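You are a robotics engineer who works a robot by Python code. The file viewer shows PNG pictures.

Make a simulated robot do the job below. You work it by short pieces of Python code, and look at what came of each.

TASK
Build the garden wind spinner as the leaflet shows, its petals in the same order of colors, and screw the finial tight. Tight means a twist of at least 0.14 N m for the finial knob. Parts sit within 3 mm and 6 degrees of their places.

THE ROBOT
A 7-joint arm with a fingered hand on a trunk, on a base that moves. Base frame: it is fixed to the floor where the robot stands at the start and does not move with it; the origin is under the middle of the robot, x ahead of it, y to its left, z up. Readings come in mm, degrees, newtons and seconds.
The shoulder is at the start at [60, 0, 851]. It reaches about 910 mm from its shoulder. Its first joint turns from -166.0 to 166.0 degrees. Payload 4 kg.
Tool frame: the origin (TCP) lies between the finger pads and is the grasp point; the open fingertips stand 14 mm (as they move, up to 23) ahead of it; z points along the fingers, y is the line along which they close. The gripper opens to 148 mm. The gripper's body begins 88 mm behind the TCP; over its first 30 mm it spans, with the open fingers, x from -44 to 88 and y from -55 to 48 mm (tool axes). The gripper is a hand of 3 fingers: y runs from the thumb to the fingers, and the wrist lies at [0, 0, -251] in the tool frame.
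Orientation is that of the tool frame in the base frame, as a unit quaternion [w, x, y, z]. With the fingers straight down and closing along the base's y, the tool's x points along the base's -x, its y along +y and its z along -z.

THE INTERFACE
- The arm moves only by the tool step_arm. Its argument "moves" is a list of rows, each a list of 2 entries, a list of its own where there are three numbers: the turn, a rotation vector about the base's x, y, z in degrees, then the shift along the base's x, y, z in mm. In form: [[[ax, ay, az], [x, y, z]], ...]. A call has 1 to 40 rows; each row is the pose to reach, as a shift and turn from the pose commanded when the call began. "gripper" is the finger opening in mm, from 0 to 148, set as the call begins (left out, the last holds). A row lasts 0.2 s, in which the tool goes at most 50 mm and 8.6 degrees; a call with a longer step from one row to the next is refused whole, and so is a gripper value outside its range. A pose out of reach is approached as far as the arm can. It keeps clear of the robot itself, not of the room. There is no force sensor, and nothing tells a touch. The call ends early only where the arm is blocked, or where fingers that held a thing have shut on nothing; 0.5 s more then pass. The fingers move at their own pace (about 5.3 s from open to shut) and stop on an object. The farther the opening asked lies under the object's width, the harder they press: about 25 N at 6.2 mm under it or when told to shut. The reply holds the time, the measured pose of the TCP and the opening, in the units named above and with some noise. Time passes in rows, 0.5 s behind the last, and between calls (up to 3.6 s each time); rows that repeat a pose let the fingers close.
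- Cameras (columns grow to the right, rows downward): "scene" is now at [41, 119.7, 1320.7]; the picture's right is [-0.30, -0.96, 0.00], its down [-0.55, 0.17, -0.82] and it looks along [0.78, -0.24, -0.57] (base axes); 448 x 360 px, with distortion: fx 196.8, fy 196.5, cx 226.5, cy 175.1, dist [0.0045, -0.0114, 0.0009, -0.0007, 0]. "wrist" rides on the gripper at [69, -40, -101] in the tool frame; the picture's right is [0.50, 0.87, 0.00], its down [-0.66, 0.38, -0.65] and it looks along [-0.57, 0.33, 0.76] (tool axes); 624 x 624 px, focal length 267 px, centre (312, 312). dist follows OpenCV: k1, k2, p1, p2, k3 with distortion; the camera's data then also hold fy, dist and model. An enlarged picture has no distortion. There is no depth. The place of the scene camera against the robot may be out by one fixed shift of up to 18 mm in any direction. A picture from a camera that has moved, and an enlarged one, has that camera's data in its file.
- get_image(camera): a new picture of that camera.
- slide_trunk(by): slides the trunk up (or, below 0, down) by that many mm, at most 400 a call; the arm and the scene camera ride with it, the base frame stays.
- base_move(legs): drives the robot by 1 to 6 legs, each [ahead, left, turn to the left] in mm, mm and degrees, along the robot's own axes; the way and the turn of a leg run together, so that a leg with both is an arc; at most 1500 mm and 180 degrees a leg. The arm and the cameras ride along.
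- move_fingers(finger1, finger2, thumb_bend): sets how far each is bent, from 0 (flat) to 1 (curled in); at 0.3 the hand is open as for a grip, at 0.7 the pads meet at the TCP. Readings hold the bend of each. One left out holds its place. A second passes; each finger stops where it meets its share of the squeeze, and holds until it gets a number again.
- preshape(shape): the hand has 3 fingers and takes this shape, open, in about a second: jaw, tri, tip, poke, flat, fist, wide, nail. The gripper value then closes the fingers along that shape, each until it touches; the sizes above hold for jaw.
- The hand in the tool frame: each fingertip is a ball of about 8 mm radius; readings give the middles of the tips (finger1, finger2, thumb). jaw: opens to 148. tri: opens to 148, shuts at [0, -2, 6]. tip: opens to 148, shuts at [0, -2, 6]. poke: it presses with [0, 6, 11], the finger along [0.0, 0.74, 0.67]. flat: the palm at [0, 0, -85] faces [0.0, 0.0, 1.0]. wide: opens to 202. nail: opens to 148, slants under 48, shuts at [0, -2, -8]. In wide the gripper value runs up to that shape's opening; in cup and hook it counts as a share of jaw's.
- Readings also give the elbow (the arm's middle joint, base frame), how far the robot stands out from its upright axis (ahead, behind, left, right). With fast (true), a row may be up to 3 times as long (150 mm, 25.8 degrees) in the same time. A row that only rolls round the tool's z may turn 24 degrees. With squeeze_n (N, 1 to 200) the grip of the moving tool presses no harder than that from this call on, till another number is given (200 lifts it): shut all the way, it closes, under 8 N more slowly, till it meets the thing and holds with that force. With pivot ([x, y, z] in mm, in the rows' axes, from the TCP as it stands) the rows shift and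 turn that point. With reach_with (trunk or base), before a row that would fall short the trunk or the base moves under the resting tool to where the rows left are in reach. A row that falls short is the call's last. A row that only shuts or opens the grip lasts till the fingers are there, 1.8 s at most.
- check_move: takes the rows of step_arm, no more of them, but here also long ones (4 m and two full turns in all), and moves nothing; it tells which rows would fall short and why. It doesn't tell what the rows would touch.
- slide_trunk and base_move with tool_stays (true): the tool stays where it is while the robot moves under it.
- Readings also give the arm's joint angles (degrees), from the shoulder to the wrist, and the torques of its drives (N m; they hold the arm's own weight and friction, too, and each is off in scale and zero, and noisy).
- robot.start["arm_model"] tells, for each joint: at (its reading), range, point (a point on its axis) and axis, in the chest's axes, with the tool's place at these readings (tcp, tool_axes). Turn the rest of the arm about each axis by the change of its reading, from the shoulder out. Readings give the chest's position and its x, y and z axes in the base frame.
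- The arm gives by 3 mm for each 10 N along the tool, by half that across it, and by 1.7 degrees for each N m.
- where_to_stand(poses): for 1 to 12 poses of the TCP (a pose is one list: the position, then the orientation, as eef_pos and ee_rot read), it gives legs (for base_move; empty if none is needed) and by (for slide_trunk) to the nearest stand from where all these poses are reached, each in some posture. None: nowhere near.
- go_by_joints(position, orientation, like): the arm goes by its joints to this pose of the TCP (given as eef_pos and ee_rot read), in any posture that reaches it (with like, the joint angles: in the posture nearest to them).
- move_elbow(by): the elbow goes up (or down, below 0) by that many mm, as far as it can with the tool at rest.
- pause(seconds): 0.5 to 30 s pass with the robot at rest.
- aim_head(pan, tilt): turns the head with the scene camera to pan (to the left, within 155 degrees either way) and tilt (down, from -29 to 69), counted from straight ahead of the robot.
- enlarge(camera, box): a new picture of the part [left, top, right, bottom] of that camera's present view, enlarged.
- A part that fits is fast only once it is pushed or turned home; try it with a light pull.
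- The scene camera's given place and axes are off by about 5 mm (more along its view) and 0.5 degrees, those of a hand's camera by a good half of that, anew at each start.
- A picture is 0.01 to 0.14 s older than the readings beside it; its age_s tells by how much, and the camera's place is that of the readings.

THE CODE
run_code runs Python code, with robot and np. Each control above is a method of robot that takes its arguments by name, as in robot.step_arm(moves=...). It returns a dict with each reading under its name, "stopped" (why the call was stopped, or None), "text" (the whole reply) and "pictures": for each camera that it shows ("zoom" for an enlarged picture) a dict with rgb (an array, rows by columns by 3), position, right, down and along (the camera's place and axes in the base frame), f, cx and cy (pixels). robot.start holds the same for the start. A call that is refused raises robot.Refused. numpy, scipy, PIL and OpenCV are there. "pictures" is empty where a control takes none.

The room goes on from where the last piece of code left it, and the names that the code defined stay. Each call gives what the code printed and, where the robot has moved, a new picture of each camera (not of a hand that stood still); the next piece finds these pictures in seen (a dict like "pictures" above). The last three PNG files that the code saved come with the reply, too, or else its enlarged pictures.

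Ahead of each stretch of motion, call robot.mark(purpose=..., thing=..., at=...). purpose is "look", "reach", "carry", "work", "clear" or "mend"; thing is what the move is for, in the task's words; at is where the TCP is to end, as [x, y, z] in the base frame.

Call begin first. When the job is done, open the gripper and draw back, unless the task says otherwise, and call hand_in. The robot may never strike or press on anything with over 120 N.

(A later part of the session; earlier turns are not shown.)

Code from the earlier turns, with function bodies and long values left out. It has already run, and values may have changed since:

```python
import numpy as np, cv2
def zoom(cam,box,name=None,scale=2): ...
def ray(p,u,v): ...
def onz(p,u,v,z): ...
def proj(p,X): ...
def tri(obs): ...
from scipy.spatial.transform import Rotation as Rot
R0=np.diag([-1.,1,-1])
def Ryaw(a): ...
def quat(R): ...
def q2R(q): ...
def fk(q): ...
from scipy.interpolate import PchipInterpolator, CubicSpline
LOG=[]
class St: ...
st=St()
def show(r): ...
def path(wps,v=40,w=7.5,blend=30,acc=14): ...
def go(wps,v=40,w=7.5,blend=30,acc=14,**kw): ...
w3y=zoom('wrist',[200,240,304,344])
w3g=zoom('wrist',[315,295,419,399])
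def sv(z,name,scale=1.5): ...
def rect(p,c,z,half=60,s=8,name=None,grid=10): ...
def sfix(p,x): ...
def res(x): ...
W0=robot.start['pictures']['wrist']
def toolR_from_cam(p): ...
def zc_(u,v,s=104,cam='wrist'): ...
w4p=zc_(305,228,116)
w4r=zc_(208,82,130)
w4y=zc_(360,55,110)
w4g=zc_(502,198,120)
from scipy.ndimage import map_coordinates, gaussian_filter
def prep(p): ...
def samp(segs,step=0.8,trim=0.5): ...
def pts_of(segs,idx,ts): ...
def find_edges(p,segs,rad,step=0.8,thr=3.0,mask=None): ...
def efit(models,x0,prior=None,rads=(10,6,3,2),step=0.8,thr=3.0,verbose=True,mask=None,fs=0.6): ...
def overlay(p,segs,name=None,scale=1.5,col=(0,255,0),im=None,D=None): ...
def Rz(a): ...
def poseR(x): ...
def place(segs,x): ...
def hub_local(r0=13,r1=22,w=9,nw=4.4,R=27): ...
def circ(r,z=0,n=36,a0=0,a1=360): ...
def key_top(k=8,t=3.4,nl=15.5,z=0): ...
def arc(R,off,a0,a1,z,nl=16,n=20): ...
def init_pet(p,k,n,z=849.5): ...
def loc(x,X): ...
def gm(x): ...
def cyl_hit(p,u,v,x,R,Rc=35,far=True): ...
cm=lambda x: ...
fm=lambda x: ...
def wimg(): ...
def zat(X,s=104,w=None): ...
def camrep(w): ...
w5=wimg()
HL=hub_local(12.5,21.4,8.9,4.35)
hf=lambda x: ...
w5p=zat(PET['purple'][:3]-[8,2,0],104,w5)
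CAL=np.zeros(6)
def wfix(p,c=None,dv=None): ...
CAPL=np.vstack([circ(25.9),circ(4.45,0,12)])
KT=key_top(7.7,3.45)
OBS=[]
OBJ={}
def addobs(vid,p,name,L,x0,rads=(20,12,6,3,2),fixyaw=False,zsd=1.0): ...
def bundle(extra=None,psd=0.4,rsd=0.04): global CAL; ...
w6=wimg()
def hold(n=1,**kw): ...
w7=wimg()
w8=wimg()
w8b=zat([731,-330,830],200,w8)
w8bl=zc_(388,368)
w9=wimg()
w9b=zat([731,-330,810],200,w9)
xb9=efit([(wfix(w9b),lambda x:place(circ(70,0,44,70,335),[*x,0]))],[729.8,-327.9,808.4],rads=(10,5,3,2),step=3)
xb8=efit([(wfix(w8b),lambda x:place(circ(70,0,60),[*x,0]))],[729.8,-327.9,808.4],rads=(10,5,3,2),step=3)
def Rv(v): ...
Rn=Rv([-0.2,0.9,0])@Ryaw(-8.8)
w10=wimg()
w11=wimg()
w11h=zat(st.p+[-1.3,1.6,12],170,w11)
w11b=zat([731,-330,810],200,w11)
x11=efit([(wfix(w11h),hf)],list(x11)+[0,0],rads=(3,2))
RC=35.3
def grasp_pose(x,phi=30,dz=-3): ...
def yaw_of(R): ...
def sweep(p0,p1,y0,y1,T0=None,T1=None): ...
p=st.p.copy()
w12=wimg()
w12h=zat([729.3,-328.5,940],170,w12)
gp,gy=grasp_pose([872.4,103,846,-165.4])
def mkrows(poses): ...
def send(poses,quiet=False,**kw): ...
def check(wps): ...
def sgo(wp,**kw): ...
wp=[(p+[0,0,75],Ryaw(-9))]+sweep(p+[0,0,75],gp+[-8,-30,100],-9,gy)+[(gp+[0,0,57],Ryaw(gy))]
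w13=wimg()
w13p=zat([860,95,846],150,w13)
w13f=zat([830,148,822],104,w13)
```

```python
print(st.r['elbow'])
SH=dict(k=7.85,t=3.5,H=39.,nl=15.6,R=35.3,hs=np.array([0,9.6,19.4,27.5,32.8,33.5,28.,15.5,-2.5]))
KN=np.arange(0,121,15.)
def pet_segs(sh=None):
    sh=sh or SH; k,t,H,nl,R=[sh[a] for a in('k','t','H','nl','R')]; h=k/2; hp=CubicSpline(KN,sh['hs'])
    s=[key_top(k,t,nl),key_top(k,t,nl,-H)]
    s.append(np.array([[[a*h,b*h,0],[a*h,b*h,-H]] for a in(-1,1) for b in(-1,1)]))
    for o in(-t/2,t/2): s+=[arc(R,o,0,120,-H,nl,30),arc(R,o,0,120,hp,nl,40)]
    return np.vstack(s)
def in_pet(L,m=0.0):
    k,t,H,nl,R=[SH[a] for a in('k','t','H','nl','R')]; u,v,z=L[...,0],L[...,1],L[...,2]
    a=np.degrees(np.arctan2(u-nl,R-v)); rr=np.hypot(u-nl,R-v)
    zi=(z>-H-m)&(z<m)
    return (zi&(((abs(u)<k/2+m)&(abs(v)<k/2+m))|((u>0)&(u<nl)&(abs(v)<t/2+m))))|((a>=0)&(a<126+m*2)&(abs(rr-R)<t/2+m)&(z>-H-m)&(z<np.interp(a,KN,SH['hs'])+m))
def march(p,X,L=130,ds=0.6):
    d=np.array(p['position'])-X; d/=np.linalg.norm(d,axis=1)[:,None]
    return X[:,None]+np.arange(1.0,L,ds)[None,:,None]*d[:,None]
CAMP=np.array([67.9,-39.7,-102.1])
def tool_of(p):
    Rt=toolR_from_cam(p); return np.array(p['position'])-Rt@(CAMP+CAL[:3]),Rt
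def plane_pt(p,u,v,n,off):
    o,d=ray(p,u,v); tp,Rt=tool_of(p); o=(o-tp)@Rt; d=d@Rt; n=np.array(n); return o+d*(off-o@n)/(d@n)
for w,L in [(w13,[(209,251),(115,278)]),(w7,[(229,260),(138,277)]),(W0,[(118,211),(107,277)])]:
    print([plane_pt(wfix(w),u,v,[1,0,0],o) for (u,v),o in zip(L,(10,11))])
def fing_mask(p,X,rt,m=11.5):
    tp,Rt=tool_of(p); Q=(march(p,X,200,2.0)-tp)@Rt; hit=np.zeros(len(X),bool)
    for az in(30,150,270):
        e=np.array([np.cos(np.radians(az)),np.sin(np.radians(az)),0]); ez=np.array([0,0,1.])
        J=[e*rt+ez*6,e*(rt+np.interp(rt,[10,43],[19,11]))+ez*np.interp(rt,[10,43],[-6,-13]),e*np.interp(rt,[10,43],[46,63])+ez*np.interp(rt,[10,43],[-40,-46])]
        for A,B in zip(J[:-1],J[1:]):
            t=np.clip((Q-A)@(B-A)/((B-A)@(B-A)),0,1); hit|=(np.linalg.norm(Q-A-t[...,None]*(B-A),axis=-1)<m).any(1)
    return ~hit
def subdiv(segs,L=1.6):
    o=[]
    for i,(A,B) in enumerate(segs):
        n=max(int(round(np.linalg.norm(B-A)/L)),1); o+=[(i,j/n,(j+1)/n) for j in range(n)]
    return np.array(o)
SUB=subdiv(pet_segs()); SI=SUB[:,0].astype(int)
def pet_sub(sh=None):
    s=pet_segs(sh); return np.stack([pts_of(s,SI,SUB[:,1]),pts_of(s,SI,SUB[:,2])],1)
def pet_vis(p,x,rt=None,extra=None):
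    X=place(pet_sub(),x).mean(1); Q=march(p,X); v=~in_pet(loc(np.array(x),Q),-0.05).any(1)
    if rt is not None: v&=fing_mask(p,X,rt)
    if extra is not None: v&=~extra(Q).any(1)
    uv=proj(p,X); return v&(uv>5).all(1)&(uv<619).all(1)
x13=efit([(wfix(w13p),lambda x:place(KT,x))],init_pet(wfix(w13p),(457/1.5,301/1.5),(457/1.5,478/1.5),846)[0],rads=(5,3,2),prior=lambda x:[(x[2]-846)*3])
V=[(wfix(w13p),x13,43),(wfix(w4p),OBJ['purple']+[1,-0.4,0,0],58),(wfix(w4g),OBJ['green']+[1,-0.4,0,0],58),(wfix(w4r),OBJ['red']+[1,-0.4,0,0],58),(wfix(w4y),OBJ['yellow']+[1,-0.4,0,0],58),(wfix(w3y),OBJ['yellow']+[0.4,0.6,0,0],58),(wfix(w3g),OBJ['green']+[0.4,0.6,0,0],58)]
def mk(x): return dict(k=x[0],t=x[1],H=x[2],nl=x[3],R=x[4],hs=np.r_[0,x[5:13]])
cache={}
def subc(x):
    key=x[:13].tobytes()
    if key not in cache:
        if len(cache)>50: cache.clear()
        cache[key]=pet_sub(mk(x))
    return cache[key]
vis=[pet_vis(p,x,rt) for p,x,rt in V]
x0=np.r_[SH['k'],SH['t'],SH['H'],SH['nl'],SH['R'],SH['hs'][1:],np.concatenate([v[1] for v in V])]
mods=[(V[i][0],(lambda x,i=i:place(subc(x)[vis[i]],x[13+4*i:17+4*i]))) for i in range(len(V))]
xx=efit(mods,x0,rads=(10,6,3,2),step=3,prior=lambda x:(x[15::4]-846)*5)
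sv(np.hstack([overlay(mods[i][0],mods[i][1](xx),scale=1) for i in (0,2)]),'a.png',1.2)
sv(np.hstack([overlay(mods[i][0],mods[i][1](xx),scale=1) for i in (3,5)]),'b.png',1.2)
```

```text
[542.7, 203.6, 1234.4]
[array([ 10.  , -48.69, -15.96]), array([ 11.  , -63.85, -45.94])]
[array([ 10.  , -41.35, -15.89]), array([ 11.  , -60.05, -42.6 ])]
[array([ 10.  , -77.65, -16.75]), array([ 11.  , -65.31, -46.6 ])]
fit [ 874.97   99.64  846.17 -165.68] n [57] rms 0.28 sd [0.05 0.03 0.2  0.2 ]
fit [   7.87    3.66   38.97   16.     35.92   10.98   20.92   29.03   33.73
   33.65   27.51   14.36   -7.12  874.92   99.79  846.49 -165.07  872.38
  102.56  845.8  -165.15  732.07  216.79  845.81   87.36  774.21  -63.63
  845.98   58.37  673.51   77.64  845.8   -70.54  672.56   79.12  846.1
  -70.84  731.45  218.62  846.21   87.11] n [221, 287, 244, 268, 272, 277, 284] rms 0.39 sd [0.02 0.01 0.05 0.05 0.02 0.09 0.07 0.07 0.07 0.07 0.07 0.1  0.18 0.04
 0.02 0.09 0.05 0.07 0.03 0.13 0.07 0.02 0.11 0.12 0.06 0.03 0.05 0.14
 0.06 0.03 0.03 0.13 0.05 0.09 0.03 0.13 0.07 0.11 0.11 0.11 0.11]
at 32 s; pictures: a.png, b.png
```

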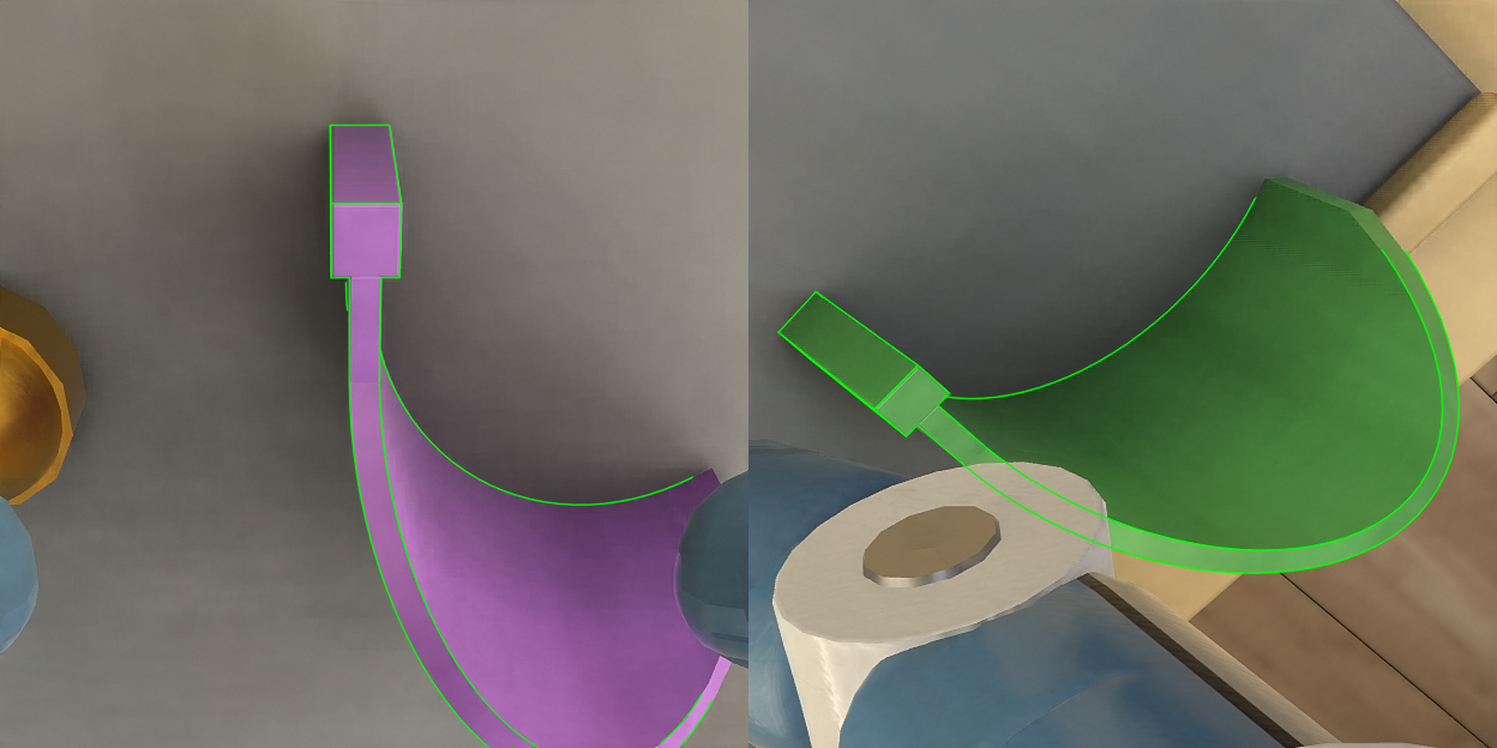

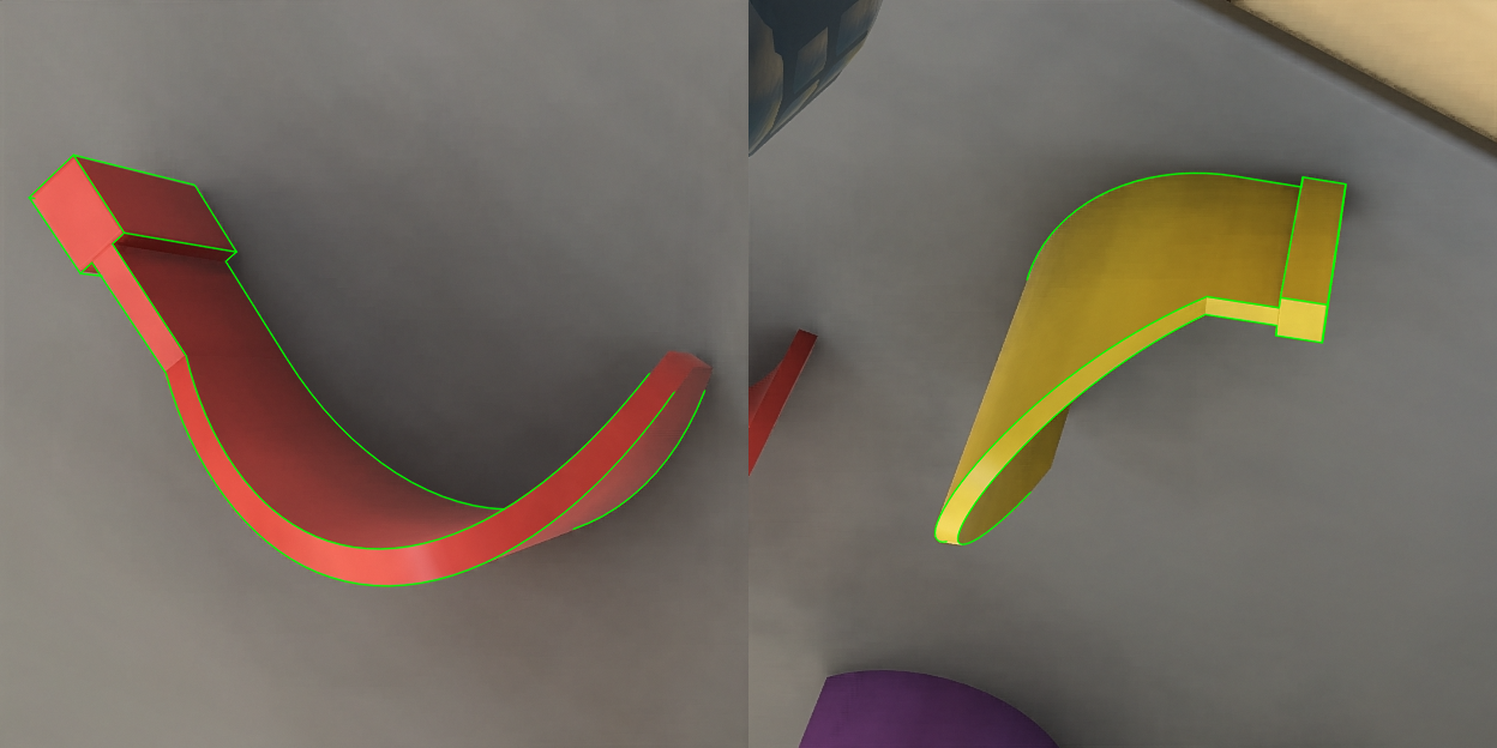

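```python
SH=mk(xx); PS=pet_sub(); RC=36
OBS[:]=[o for o in OBS if o[2] not in('purple','green','red','yellow')]
for vid,p,n,i in [(13,w13p,'purple',0),(4,w4p,'purple',1),(4,w4g,'green',2),(4,w4r,'red',3),(4,w4y,'yellow',4),(3,w3y,'yellow',5),(3,w3g,'green',6)]:
    addobs(vid,p,n,PS[vis[i]],xx[13+4*i:17+4*i],(3,2),zsd=5)
x5=np.array([872.2,103.6,846.3,-165.3]); addobs(5,w5p,'purple',PS[pet_vis(wfix(w5p),x5)],x5,(8,5,3,2),zsd=5)
w13c=zc_(55,55,110)
c=onz(wfix(w13),38,25,817.1); print(c); addobs(13,w13c,'cap',CAPL,[*c,0],(12,8,4,2),True)
c=OBJ['fin']+[3.6,-3.2,0,0]; L=circ(13.95,0,12); L=L[fing_mask(wfix(w13f),place(L,c).mean(1),43)][[0,1,2,3,4,5,6,7]]
addobs(13,w13f,'fin',circ(13.95,0,7,30,240),c,(8,5,3,2))
xbl=np.array(init_pet(wfix(w8bl),(671/1.5,485/1.5),(597/1.5,467/1.5),846)[0]); print(xbl)
addobs(8,w8bl,'blue',PS[pet_vis(wfix(w8bl),xbl)],xbl,(10,6,3,2),zsd=5)
addobs(8,w8b,'base',circ(70,0,60)[::2],[*xb8,0],(3,2),True,5); addobs(9,w9b,'base',circ(70,0,44,70,335)[::2],[*xb9,0],(3,2),True,5)
lev=lambda c,ob:[(ob[n][2]-ob['purple'][2])/0.1 for n in('red','green','yellow','blue')]
bundle(lev,psd=0.5)
for p_,R_,r_ in LOG[1:]: print(np.array(r_['eef_pos'])-p_)
for w,i in [(w5,1),(w6,2),(w7,3),(w8,4),(w9,5),(w10,6),(w11,7),(w12,8),(w13,9)]: print(toolR_from_cam(w).T@(w['position']-LOG[i][2]['eef_pos']))
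```

```text
fit [ 875.06   99.83  846.78 -165.09] n [354] rms 0.43 sd [0.05 0.02 0.09 0.03]
fit [ 872.53  102.63  845.39 -165.12] n [430] rms 0.30 sd [0.06 0.03 0.14 0.03]
fit [732.09 217.03 845.55  87.42] n [418] rms 0.42 sd [0.02 0.13 0.13 0.04]
fit [774.23 -63.66 845.87  58.36] n [423] rms 0.41 sd [0.03 0.08 0.25 0.06]
fit [673.46  77.66 845.44 -70.58] n [428] rms 0.47 sd [0.03 0.02 0.18 0.04]
fit [672.37  79.08 846.37 -70.83] n [421] rms 0.35 sd [0.09 0.03 0.13 0.03]
fit [731.24 218.4  846.46  87.16] n [471] rms 0.32 sd [0.08 0.08 0.08 0.06]
fit [ 872.3   103.62  846.74 -165.1 ] n [172] rms 0.58 sd [0.09 0.02 0.42 0.07]
[902.34 248.22 817.1 ]
fit [902.18 247.82 817.09  -0.  ] n [113] rms 0.45 sd [0.03 0.08 0.13 0.09]
fit [832.23 145.04 821.58 213.25] n [63] rms 0.30 sd [0.06 0.03 0.16 0.27]
[942.38 -31.59 846.   -87.63]
fit [941.49 -32.6  846.82 -87.9 ] n [382] rms 0.31 sd [0.1  0.09 0.09 0.06]
fit [ 729.82 -327.75  808.61   -0.  ] n [249] rms 0.28 sd [0.02 0.02 0.06 0.06]
fit [ 729.69 -327.9   807.7     0.  ] n [198] rms 0.33 sd [0.02 0.02 0.09 0.06]
CAL [-1.19 -0.98 -0.21  0.03  0.26  0.03] sd [0.33 0.34 2.5  0.02 0.03 0.14] scale 1.0023
base [ 731.04 -329.45  807.79   -0.12]
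blue [943.67 -34.07 845.99 -88.01]
cap [901.55 249.59 817.1   -0.1 ]
fin [831.16 146.96 821.17 213.16]
green [733.67 216.34 845.89  87.2 ]
hub [906.65 155.76 850.57 192.  ]
hubS [ 730.22 -330.23  935.09  176.2 ]
purple [ 873.93  101.43  846.   -165.22]
red [775.18 -64.96 846.    58.12]
yellow [674.56  77.02 845.96 -70.68]
view 3 [ 0.48 -0.35 -0.31 -0.03 -0.03  0.03]
view 4 [ 0.15  0.45  0.74  0.01  0.07 -0.04]
view 5 [ 0.24 -1.05 -0.72 -0.01 -0.02  0.01]
view 6 [-0.46  0.66  0.22  0.03  0.01  0.01]
view 8 [-0.02 -0.06 -0.31  0.01 -0.01 -0.  ]
view 9 [ 0.02  0.06  0.49  0.   -0.    0.  ]
view 12 [ 0.   -0.    0.    0.01  0.   -0.  ]
view 13 [-0.03  0.04 -0.33  0.03  0.01 -0.01]
[-1.1  1.9 -0.3]
[-1.6  1.  -0.4]
[-1.   1.9  0. ]
[-1.4  1.4 -1.1]
[-0.4   0.75 -1.3 ]
[-1.4   0.75 -0.9 ]
[-1.7   0.45  1.9 ]
[-1.5   0.45 -0.5 ]
[-0.96  1.26  0.6 ]
[  67.87  -38.6  -102.12]
[  66.97  -39.05 -102.32]
[  68.05  -39.81 -100.89]
[  67.23  -38.02 -103.05]
[  67.25  -38.18 -102.72]
[  67.29  -37.64 -102.83]
[  67.15  -38.86 -102.6 ]
[  67.21  -38.8  -102.54]
[  68.55  -40.86 -102.46]
at 32 s; pictures: 125_zoom.png
```

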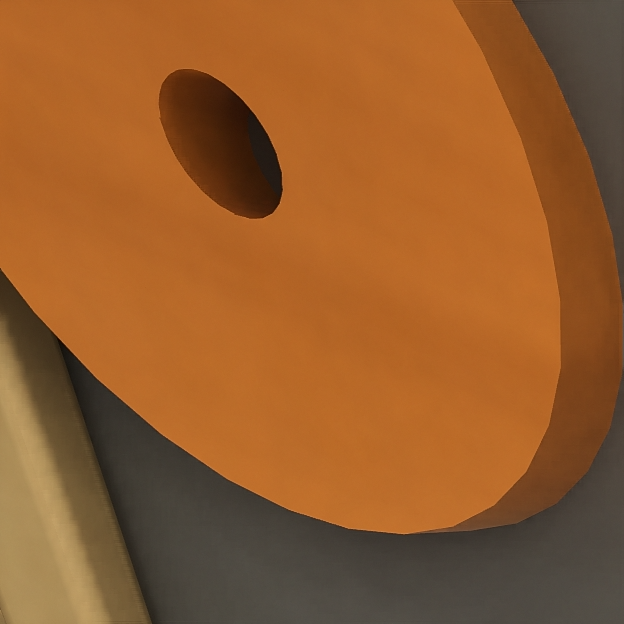

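```python
CAL[:3]=[-1.3,-0.75,-0.2]
def grasp_pose(x,phi=30,dz=-3):
    a=np.radians(phi); l=np.array([16+(36+2.35)*np.sin(a),36-(36+2.35)*np.cos(a),dz+5.5])
    return np.array(x[:3])+Rz(x[3])@l, x[3]+phi-60
def petfit(ps,x0,rt,rads=(10,6,3,2),extra=None,name=None,prior=None):
    ps=[wfix(p) for p in ps]; x=np.array(x0,float)
    for rr,vb in((rads,False),((3,2),True)):
        vs=[pet_vis(p,x,rt,extra) for p in ps]
        x=efit([(p,(lambda x,v=v:place(PS[v],x))) for p,v in zip(ps,vs)],x,rads=rr,verbose=vb,step=0.7,prior=prior)
    if name: sv(np.hstack([overlay(p,place(PS[v],x),scale=1.25) for p,v in zip(ps,vs)]),name,1)
    return x
xp=petfit([w13p],OBJ['purple'],43,(6,3,2))
gp,gy=grasp_pose(xp); tp,Rt=tool_of(wfix(w13)); d=gp-tp; print(gp,gy,d)
p=st.p.copy()
r=go([(p+[d[0],d[1],-20],Ryaw(gy)),(p+d,Ryaw(gy))],v=12,acc=6,gripper=28)
w14=wimg(); camrep(w14); w14p=zc_(335,255,180)
xp14=petfit([w14p],xp,22,(14,8,4,2),name='a.png')
print('off',grasp_pose(xp14)[0]-tool_of(wfix(w14))[0])
```

```text
fit [ 873.93  101.2   846.83 -165.14] n [441] rms 0.40 sd [0.03 0.01 0.07 0.03]
[840.64  89.48 849.33] -195.1364382891696 [  0.36  -4.41 -56.78]
t 34.0 stopped None pos [838.9, 89.2, 848.8] rot [164.71   0.13  -0.1 ] open 28.3 
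  q [-41.9, 67.0, -61.3, 82.4, 60.9, 67.4, 76.8] tau [-0.35, -18.54, -6.4, -3.77, 0.15, -0.1, -0.1] 
  tips [[18.3, 10.9, 6.3], [-18.2, 11.1, 6.8], [-0.6, -22.5, 6.0]] base [241.0, 17.4, -0.3] chest [240.1, 20.2, 1091.8] cmd [840.22  87.33 848.72]
cam in cmd tool [  67.9   -42.27 -101.58] rot err [-0.16  0.13 -0.1 ]
fit [ 874.56  101.52  846.3  -165.3 ] n [332] rms 0.41 sd [0.03 0.01 0.05 0.03]
off [0.17 0.29 0.7 ]
at 34 s; pictures: scene, wrist, a.png
```

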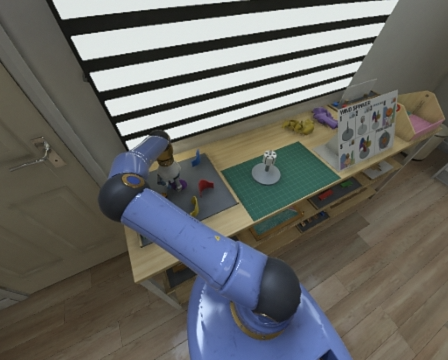

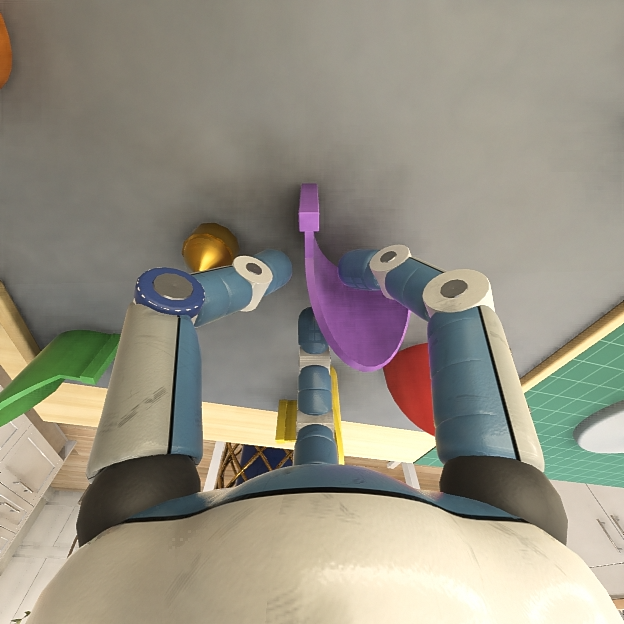

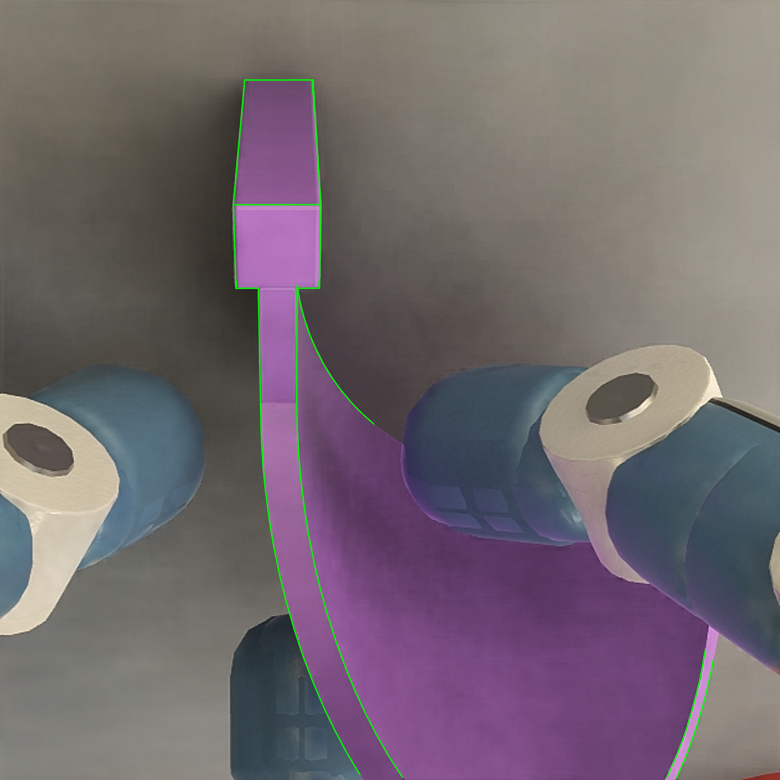

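```python
r=hold(1,gripper=0,squeeze_n=15)
w15=wimg(); camrep(w15); w15p=zc_(345,280,200); w15k=zc_(320,225,104)
xp15=petfit([w15p,w15k],list(xp14)+[0,0],12,(25,14,8,4,2),name='a.png')
```

```text
t 35.9 stopped None pos [839.0, 89.3, 848.9] rot [164.71   0.13  -0.1 ] open 4.3 
  q [-42.0, 67.0, -61.3, 82.4, 60.9, 67.3, 76.8] tau [-0.09, -18.17, -6.46, -4.05, 0.11, 0.02, -0.06] 
  tips [[8.0, 5.0, 6.0], [-7.1, 2.4, 4.3], [-0.6, -7.2, 3.9]] base [241.0, 17.4, -0.3] chest [240.2, 20.2, 1091.8] cmd [840.22  87.33 848.72]
cam in cmd tool [  67.9   -42.27 -101.78] rot err [-0.16  0.09 -0.11]
fit [ 874.93   97.92  846.98 -170.21    2.14    2.45] n [444, 246] rms 0.46 sd [0.02 0.01 0.04 0.03 0.03 0.04]
at 36 s; pictures: scene, wrist, a.png
```

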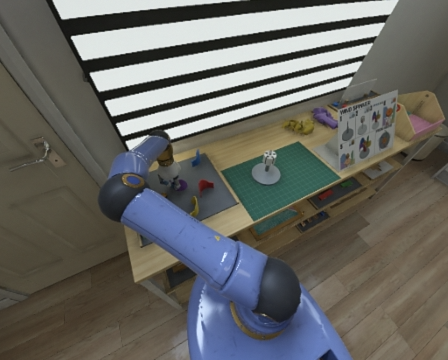

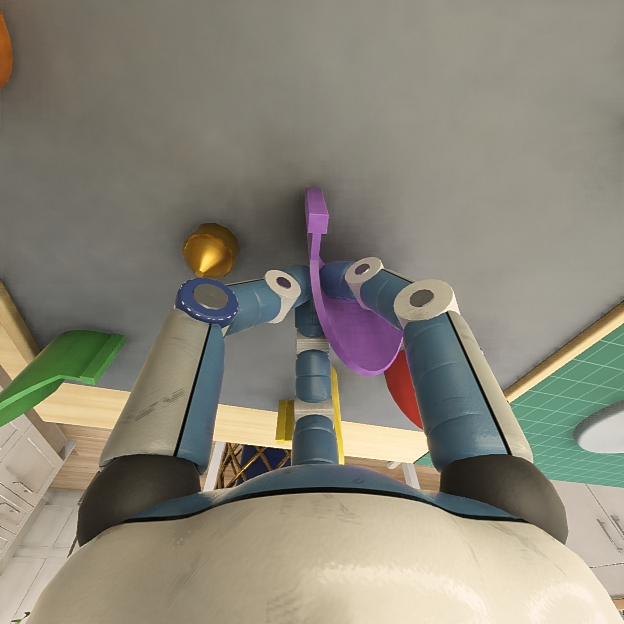

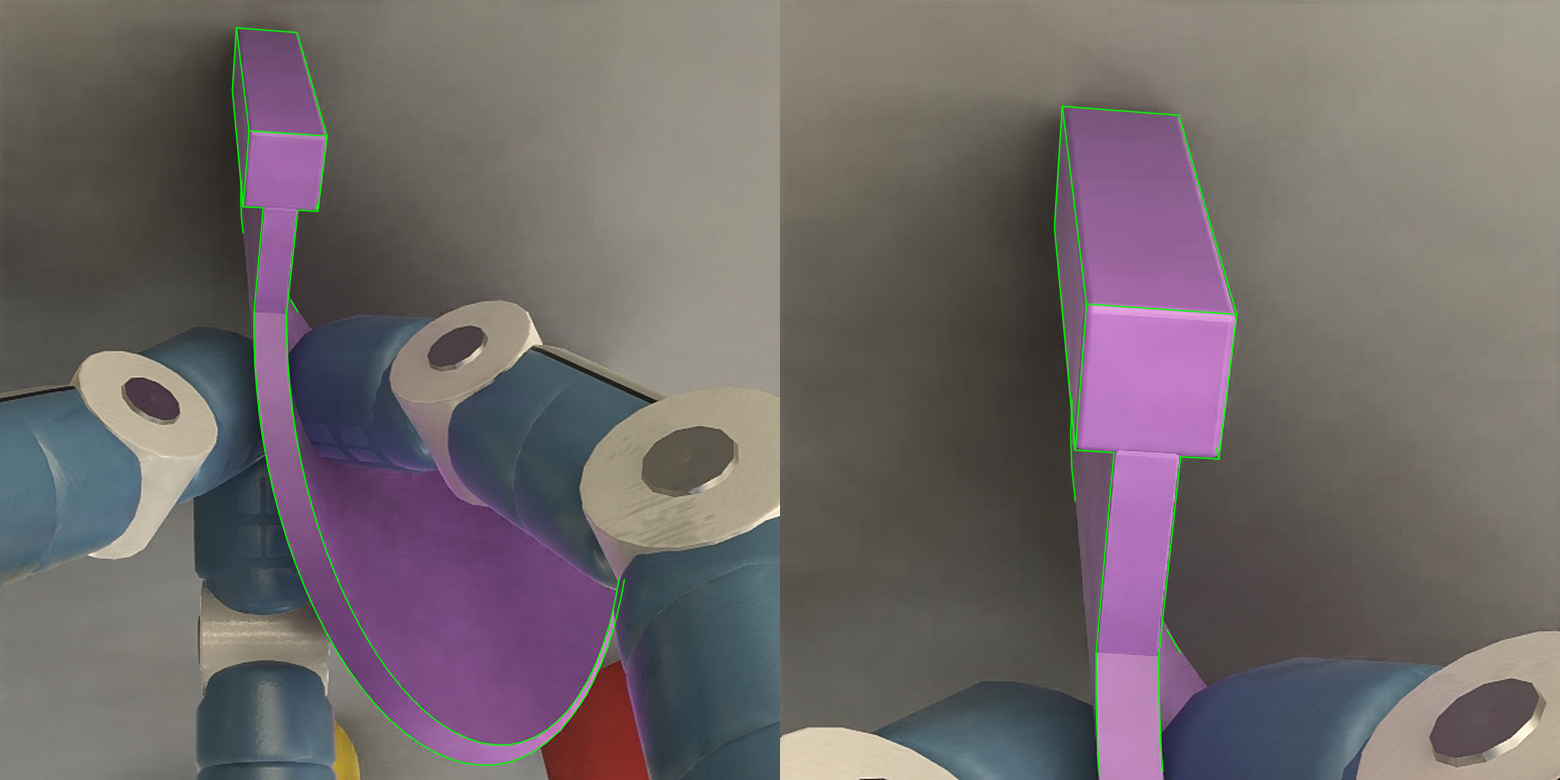

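```python
RP=17.0
def slot_pose(xhub,alpha,h,dr=0):
    """petal pose (key top) with key bottom h above the hub top, in the slot nearest alpha"""
    k=round((alpha-xhub[3])/72); x=np.array(list(xhub)+[0,0])[:6].astype(float); x[3]+=72*k
    x[:3]=x[:3]+poseR(x)@np.array([RP+dr,0,h+SH['H']]); return x
def cmd_for(xnow,xwant,w):
    tp,Rt=tool_of(wfix(w)); Rd=poseR(xwant)@poseR(xnow).T
    tn=Rd@(tp-xnow[:3])+xwant[:3]
    return w['cmd'][0]+tn-tp, Rd@w['cmd'][1]
def carried(x,w_old,w_new):
    t0,Ra=tool_of(wfix(w_old)); t1,Rb=tool_of(wfix(w_new)); Rd=Rb@Ra.T
    return to_x(Rd@(x[:3]-t0)+t1,Rd@poseR(x))
def to_x(p,R):
    z=R[:,2]; ax_=np.cross([0,0,1],z); s=np.linalg.norm(ax_); rv=ax_/max(s,1e-12)*np.degrees(np.arctan2(s,z[2]))
    Rr=Rv(rv).T@R; return np.r_[p,np.degrees(np.arctan2(Rr[1,0],Rr[0,0])),rv[:2]]
def split(R,near):
    x=to_x(np.zeros(3),R@R0.T); y=x[3]+360*round((near-x[3])/360)
    return y,Rot.from_matrix(Ryaw(y).T@R).as_rotvec(degrees=True)
XH=np.array([730.6,-329.9,935.1,176.2,0,0])
pt_,Rt_=cmd_for(xp15,slot_pose(XH,-184,12),w15)
y0,T0=split(st.R,-195); y1_,T1=split(Rt_,-209); print(pt_,y1_,T1)
robot.mark(purpose='carry',thing='purple petal',at=list(map(float,pt_-[0,0,52])))
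p=st.p.copy()
wp=[(p+[0,0,110],st.R.copy())]+sweep(p+[0,0,110],pt_+[0,0,45],y0,y1_,T0,T1)+[(pt_,Rt_)]
r=sgo(wp,v=36,acc=10)
def spindle_hit(Q): return (np.hypot(Q[...,0]-XH[0],Q[...,1]-XH[1])<5.2)&(Q[...,2]<960)
def hubfit(p,x0,pets,rt=12,rads=(16,10,6,3,2),tilt=True):
    q=wfix(p); x=np.array(x0,float)[:4]; S_=subdiv(HL,1.2); i=S_[:,0].astype(int); HS=np.stack([pts_of(HL,i,S_[:,1]),pts_of(HL,i,S_[:,2])],1)*1.0023
    X=place(HS,x).mean(1); Q=march(q,X); v=~spindle_hit(Q).any(1)&fing_mask(q,X,rt)
    for xp in pets: v&=~in_pet(loc(np.array(xp),Q-[0,0,2.0]),1.0).any(1)&~in_pet(loc(np.array(xp),Q),0.7).any(1)
    f=lambda x:place(HS[v],x)
    x=efit([(q,f)],x,rads=rads,step=0.5,verbose=True)
    if tilt: x=efit([(q,f)],list(x)+[0,0],rads=(3,2),step=0.5)
    st.hv=f(x); return x
w16=wimg(); camrep(w16); w16p=zc_(345,280,200); w16k=zc_(320,225,104); w16h=zat(XH[:3],150,w16)
xp16=petfit([w16p,w16k],carried(xp15,w15,w16),12,(20,14,8,4,2),name='a.png'); print(carried(xp15,w15,w16))
xh16=hubfit(w16h,XH,[xp16]); overlay(wfix(w16h),st.hv,'b.png')
```

```text
[ 677.9  -331.16  986.67] -208.7263493649305 [-1.42  2.92  0.  ]
every row is in reach
t 40.6 stopped None pos [677.4, -329.5, 987.2] rot [151.36  -1.76  -2.82] open 4.0 
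  q [-0.2, 51.2, -70.8, 89.0, 50.4, 72.8, 41.6] tau [-0.52, -16.08, -6.5, -4.96, 0.11, -0.11, -0.04] 
  tips [[8.9, 5.0, 5.5], [-6.2, 2.7, 4.5], [-0.6, -7.2, 3.9]] base [241.0, 17.4, -0.3] chest [240.2, 20.1, 1091.4] cmd [ 677.9  -331.16  986.67]
cam in cmd tool [  69.19  -40.34 -101.27] rot err [-0.02  0.34  0.13]
fit [ 713.85 -329.87  985.92  179.75    0.37   -0.3 ] n [405, 251] rms 0.43 sd [0.02 0.01 0.03 0.03 0.02 0.03]
[ 714.   -331.37  985.78  176.45    0.12    0.23]
fit [ 730.97 -331.59  934.34  176.21] n [295] rms 0.40 sd [0.02 0.01 0.1  0.03]
fit [ 730.97 -331.58  934.35  176.23   -0.11    0.01] n [295] rms 0.40 sd [0.02 0.01 0.12 0.04 0.31 0.34]
at 41 s; pictures: scene, wrist, a.png, b.png
```

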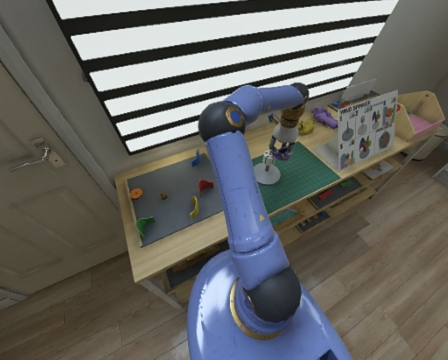

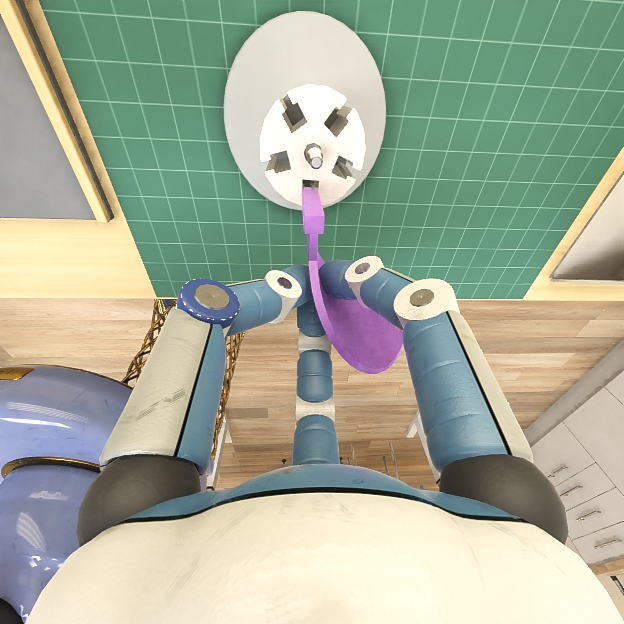

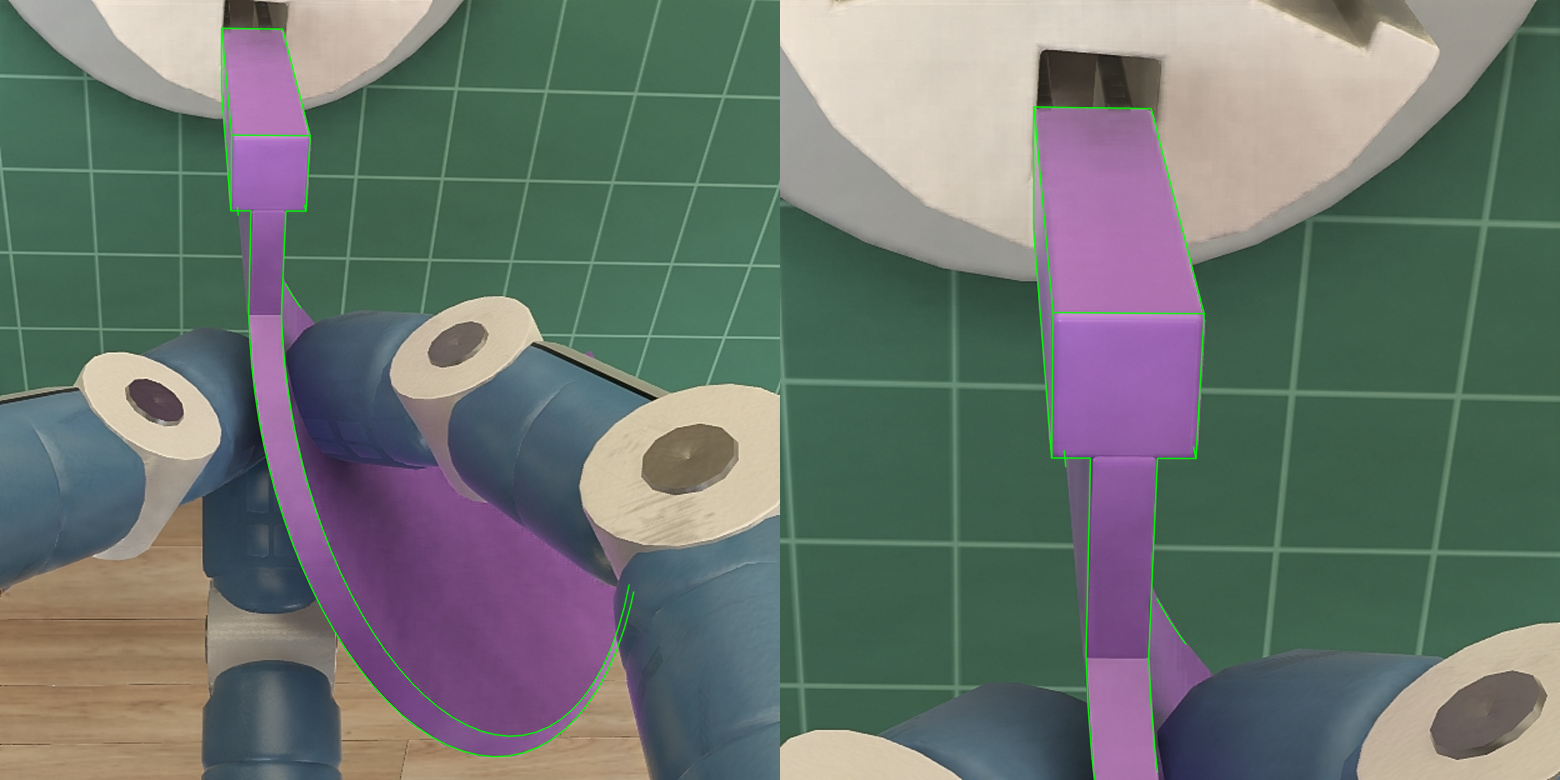

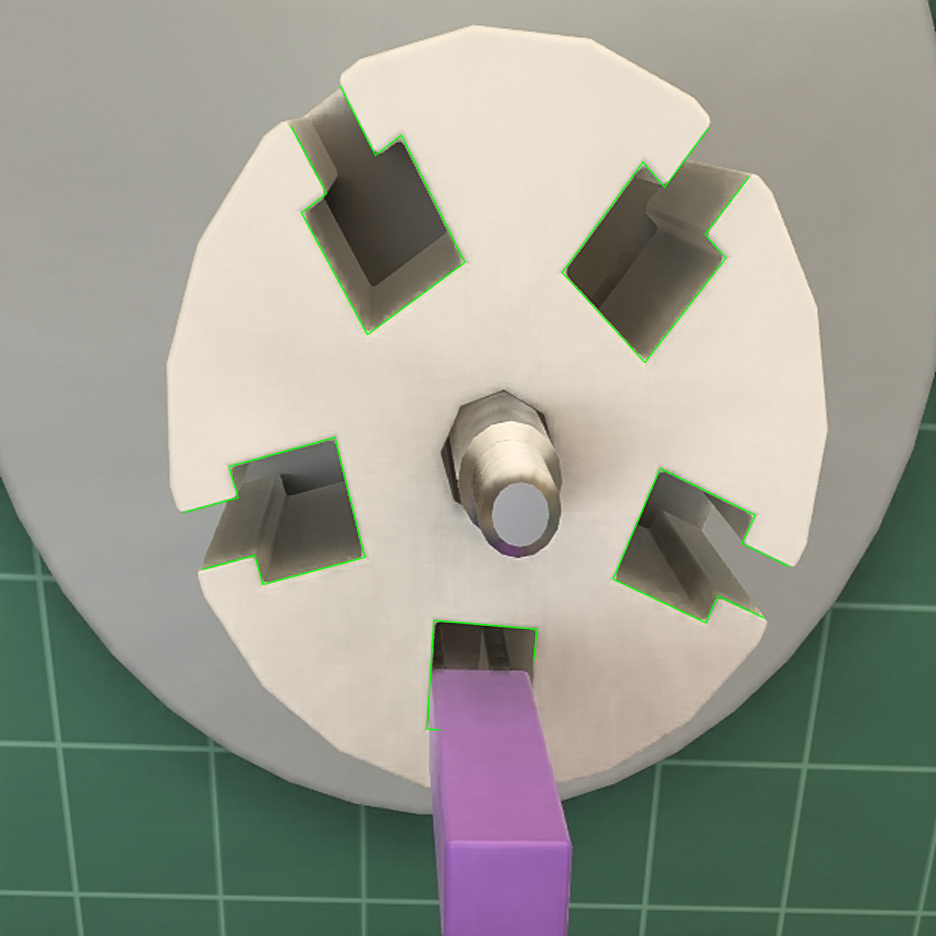

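```python
def relerr(xp,xh,alpha):
    s=slot_pose(np.r_[xh[:4],0,0],alpha,0); b=xp[:3]+poseR(xp)@[0,0,-SH['H']]; s0=s[:3]-[0,0,SH['H']]
    e=(b-s0)@Rz(s[3]); rv=Rot.from_matrix(Rz(s[3]).T@poseR(xp)).as_rotvec(degrees=True)
    print('key bottom vs pocket mouth (radial,tang,z)',e,'rot (about radial,tang,z)',rv); return e,rv
def look(alpha,others=(),rt=12,rads=(20,14,8,4,2),held=True,xp0=None):
    w=wimg(); camrep(w); a=zc_(345,280,200); k=zc_(320,225,104); h=zat(st.xh[:3],165,w)
    x0=xp0 if xp0 is not None else (carried(st.xp,st.w,w) if held else st.xp)
    hubs=lambda Q:((np.hypot(Q[...,0]-st.xh[0],Q[...,1]-st.xh[1])<27.5)&(Q[...,2]<st.xh[2]+0.3))|spindle_hit(Q)
    xp=petfit([a,k],x0,rt,rads,name='a.png',extra=hubs)
    xh=hubfit(h,st.xh,[xp]+[slot_pose(st.xh,o,-SH['H']-1) for o in others],rt); overlay(wfix(h),st.hv,'b.png',1.25)
    st.w=w; st.xp=xp; st.xh=xh; st.pics=(a,k,h)
    return relerr(xp,xh,alpha)
st.w=w16; st.xp=xp16; st.xh=xh16; relerr(xp16,xh16,-184)
pn,Rn=cmd_for(xp16,slot_pose(np.r_[xh16[:4],0,0],-184,1.8),w16)
r=go([(pn,Rn)],v=6,w=2,acc=4)
look(-184)
```

```text
key bottom vs pocket mouth (radial,tang,z) [ 0.01 -0.85 12.6 ] rot (about radial,tang,z) [-0.38  0.29  3.53]
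t 41.9 stopped None pos [677.6, -328.9, 977.5] rot [147.66  -1.36  -3.14] open 3.5 
  q [-0.8, 52.2, -70.8, 90.2, 51.4, 71.6, 44.8] tau [-0.01, -15.96, -6.35, -5.14, 0.08, 0.0, -0.07] 
  tips [[7.7, 4.8, 6.1], [-6.2, 2.7, 4.5], [0.5, -7.1, 4.4]] base [241.0, 17.4, -0.3] chest [240.1, 20.1, 1091.4] cmd [ 678.02 -329.62  976.06]
cam in cmd tool [  66.78  -40.11 -102.35] rot err [ 0.11 -0.01  0.07]
fit [ 712.92 -329.    977.26  176.4     0.07   -2.3 ] n [389, 212] rms 0.48 sd [0.02 0.01 0.04 0.04 0.03 0.04]
fit [ 730.05 -330.21  934.94  176.3 ] n [282] rms 0.38 sd [0.02 0.01 0.09 0.02]
fit [ 730.06 -330.2   934.98  176.31   -0.09   -0.38] n [282] rms 0.37 sd [0.02 0.01 0.1  0.04 0.29 0.3 ]
key bottom vs pocket mouth (radial,tang,z) [-1.38 -0.25  3.34] rot (about radial,tang,z) [-0.21  2.29  0.08]
at 42 s; pictures: scene, wrist, a.png, b.png
```

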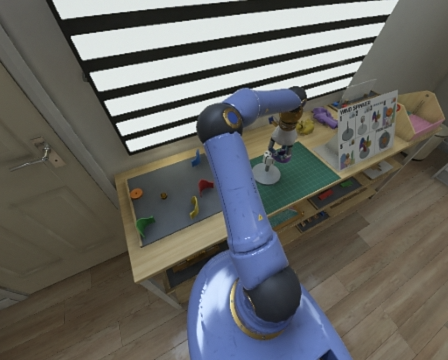

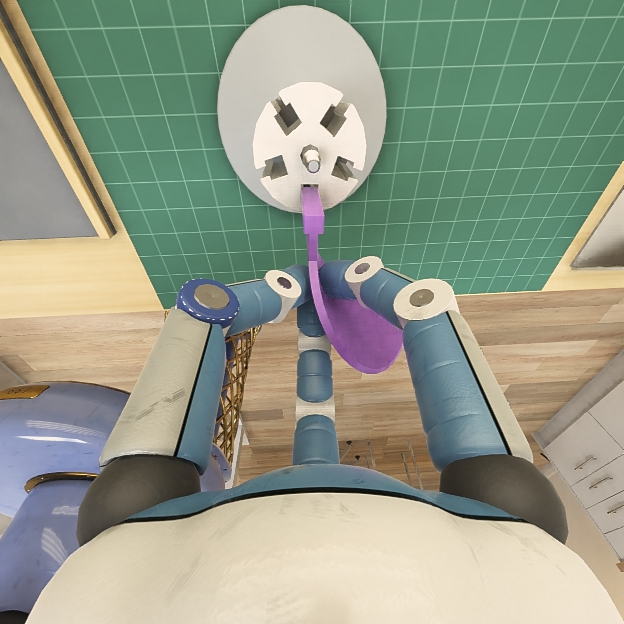

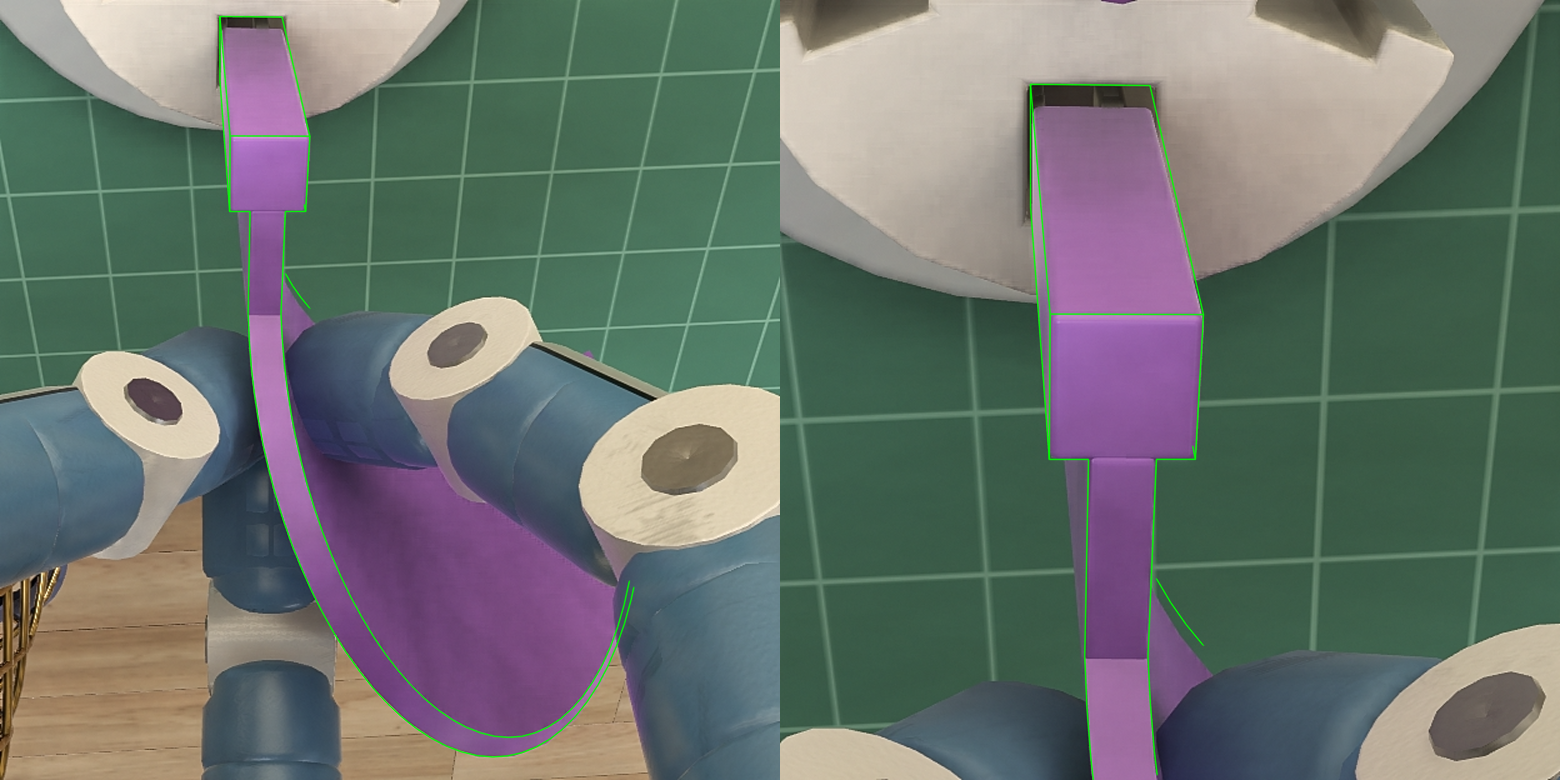

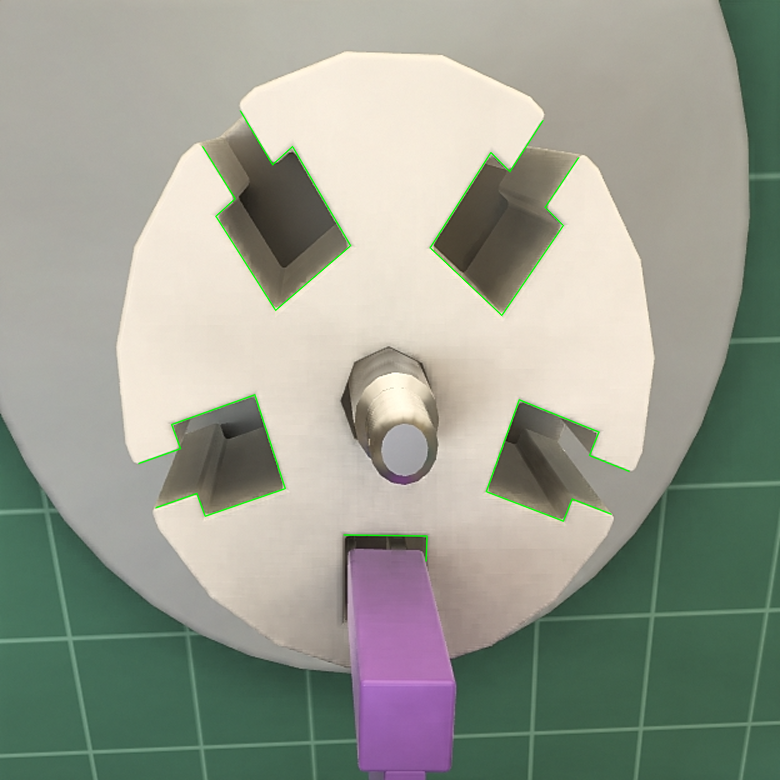

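```python
HUE=dict(purple=295,blue=212,green=112,yellow=50,red=4)
def cmask(p,col):
    hsv=cv2.cvtColor(cv2.GaussianBlur(p['rgb'],(0,0),1.0),cv2.COLOR_RGB2HSV).astype(float)
    dh=np.abs((hsv[...,0]*2-HUE[col]+180)%360-180)
    m=((dh<(18 if col in('green','yellow') else 28))&(hsv[...,1]>(105 if col=='yellow' else 80 if col=='red' else 45))&(hsv[...,2]>35)).astype(np.uint8)
    m=cv2.morphologyEx(m,cv2.MORPH_OPEN,np.ones((3,3),np.uint8))
    return cv2.dilate(m,cv2.getStructuringElement(cv2.MORPH_ELLIPSE,(7,7))).astype(float)
def find_edges(p,segs,rad,step=0.8,thr=3.0,mask=None):
    segs=np.asarray(segs); idx,ts=samp(segs,step); X=pts_of(segs,idx,ts)
    uv=proj(p,X); d=proj(p,segs[idx,1])-proj(p,segs[idx,0]); d/=np.linalg.norm(d,axis=1)[:,None]+1e-9
    n=np.stack([-d[:,1],d[:,0]],1); ss=np.arange(-rad-1,rad+1.01,0.25)
    Q=uv[:,None,:]+ss[None,:,None]*n[:,None,:]; g=prep(p)
    V=np.stack([map_coordinates(g[...,c],[Q[...,1]-0.5,Q[...,0]-0.5],order=1,mode='nearest') for c in range(3)],-1)
    G=np.linalg.norm(V[:,8:]-V[:,:-8],axis=-1)/2; s2=ss[4:-4]
    if 'cm' in p: G=G*map_coordinates(p['cm'],[Q[:,4:-4,1]-0.5,Q[:,4:-4,0]-0.5],order=1,mode='nearest')
    k=np.argmax(np.sqrt(G)*np.exp(-0.5*(s2/(rad*1.1))**2),1); ar=np.arange(len(k))
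    for _ in range(4):
        kk=np.clip(k[:,None]+np.array([-1,0,1]),0,len(s2)-1); k=kk[ar,np.argmax(G[ar[:,None],kk],1)]
    E=uv+s2[k][:,None]*n; H,Wd=g.shape[:2]
    ok=(G[ar,k]>thr)&(k>0)&(k<len(s2)-1)&(E[:,0]>3)&(E[:,1]>3)&(E[:,0]<Wd-3)&(E[:,1]<H-3)
    return idx[ok],ts[ok],E[ok],n[ok]
def petfit(ps,x0,rt,rads=(10,6,3,2),extra=None,name=None,prior=None):
    ps=[wfix(p) for p in ps]; x=np.array(x0,float)
    for p in ps: p['cm']=cmask(p,st.col)
    for rr,vb in((rads,False),((3,2),True)):
        vs=[pet_vis(p,x,rt,extra) for p in ps]
        x=efit([(p,(lambda x,v=v:place(PS[v],x))) for p,v in zip(ps,vs)],x,rads=rr,verbose=vb,step=0.7,prior=prior)
    if name: sv(np.hstack([overlay(p,place(PS[v],x),scale=1.0) for p,v in zip(ps,vs)]),name,1)
    return x
st.col='purple'
st.xp=petfit(st.pics[:2],carried(xp16,w16,st.w),12,(20,14,8,4,2),name='a.png'); print(carried(xp16,w16,st.w))
relerr(st.xp,st.xh,-184)
```

```text
fit [ 712.4  -329.06  975.92  176.16    0.07   -0.59] n [411, 229] rms 0.44 sd [0.02 0.01 0.04 0.03 0.03 0.04]
[ 712.43 -329.15  975.82  176.16    0.11   -0.35]
key bottom vs pocket mouth (radial,tang,z) [ 0.29 -0.08  1.98] rot (about radial,tang,z) [-0.11  0.59 -0.15]
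at 42 s; pictures: a.png
```

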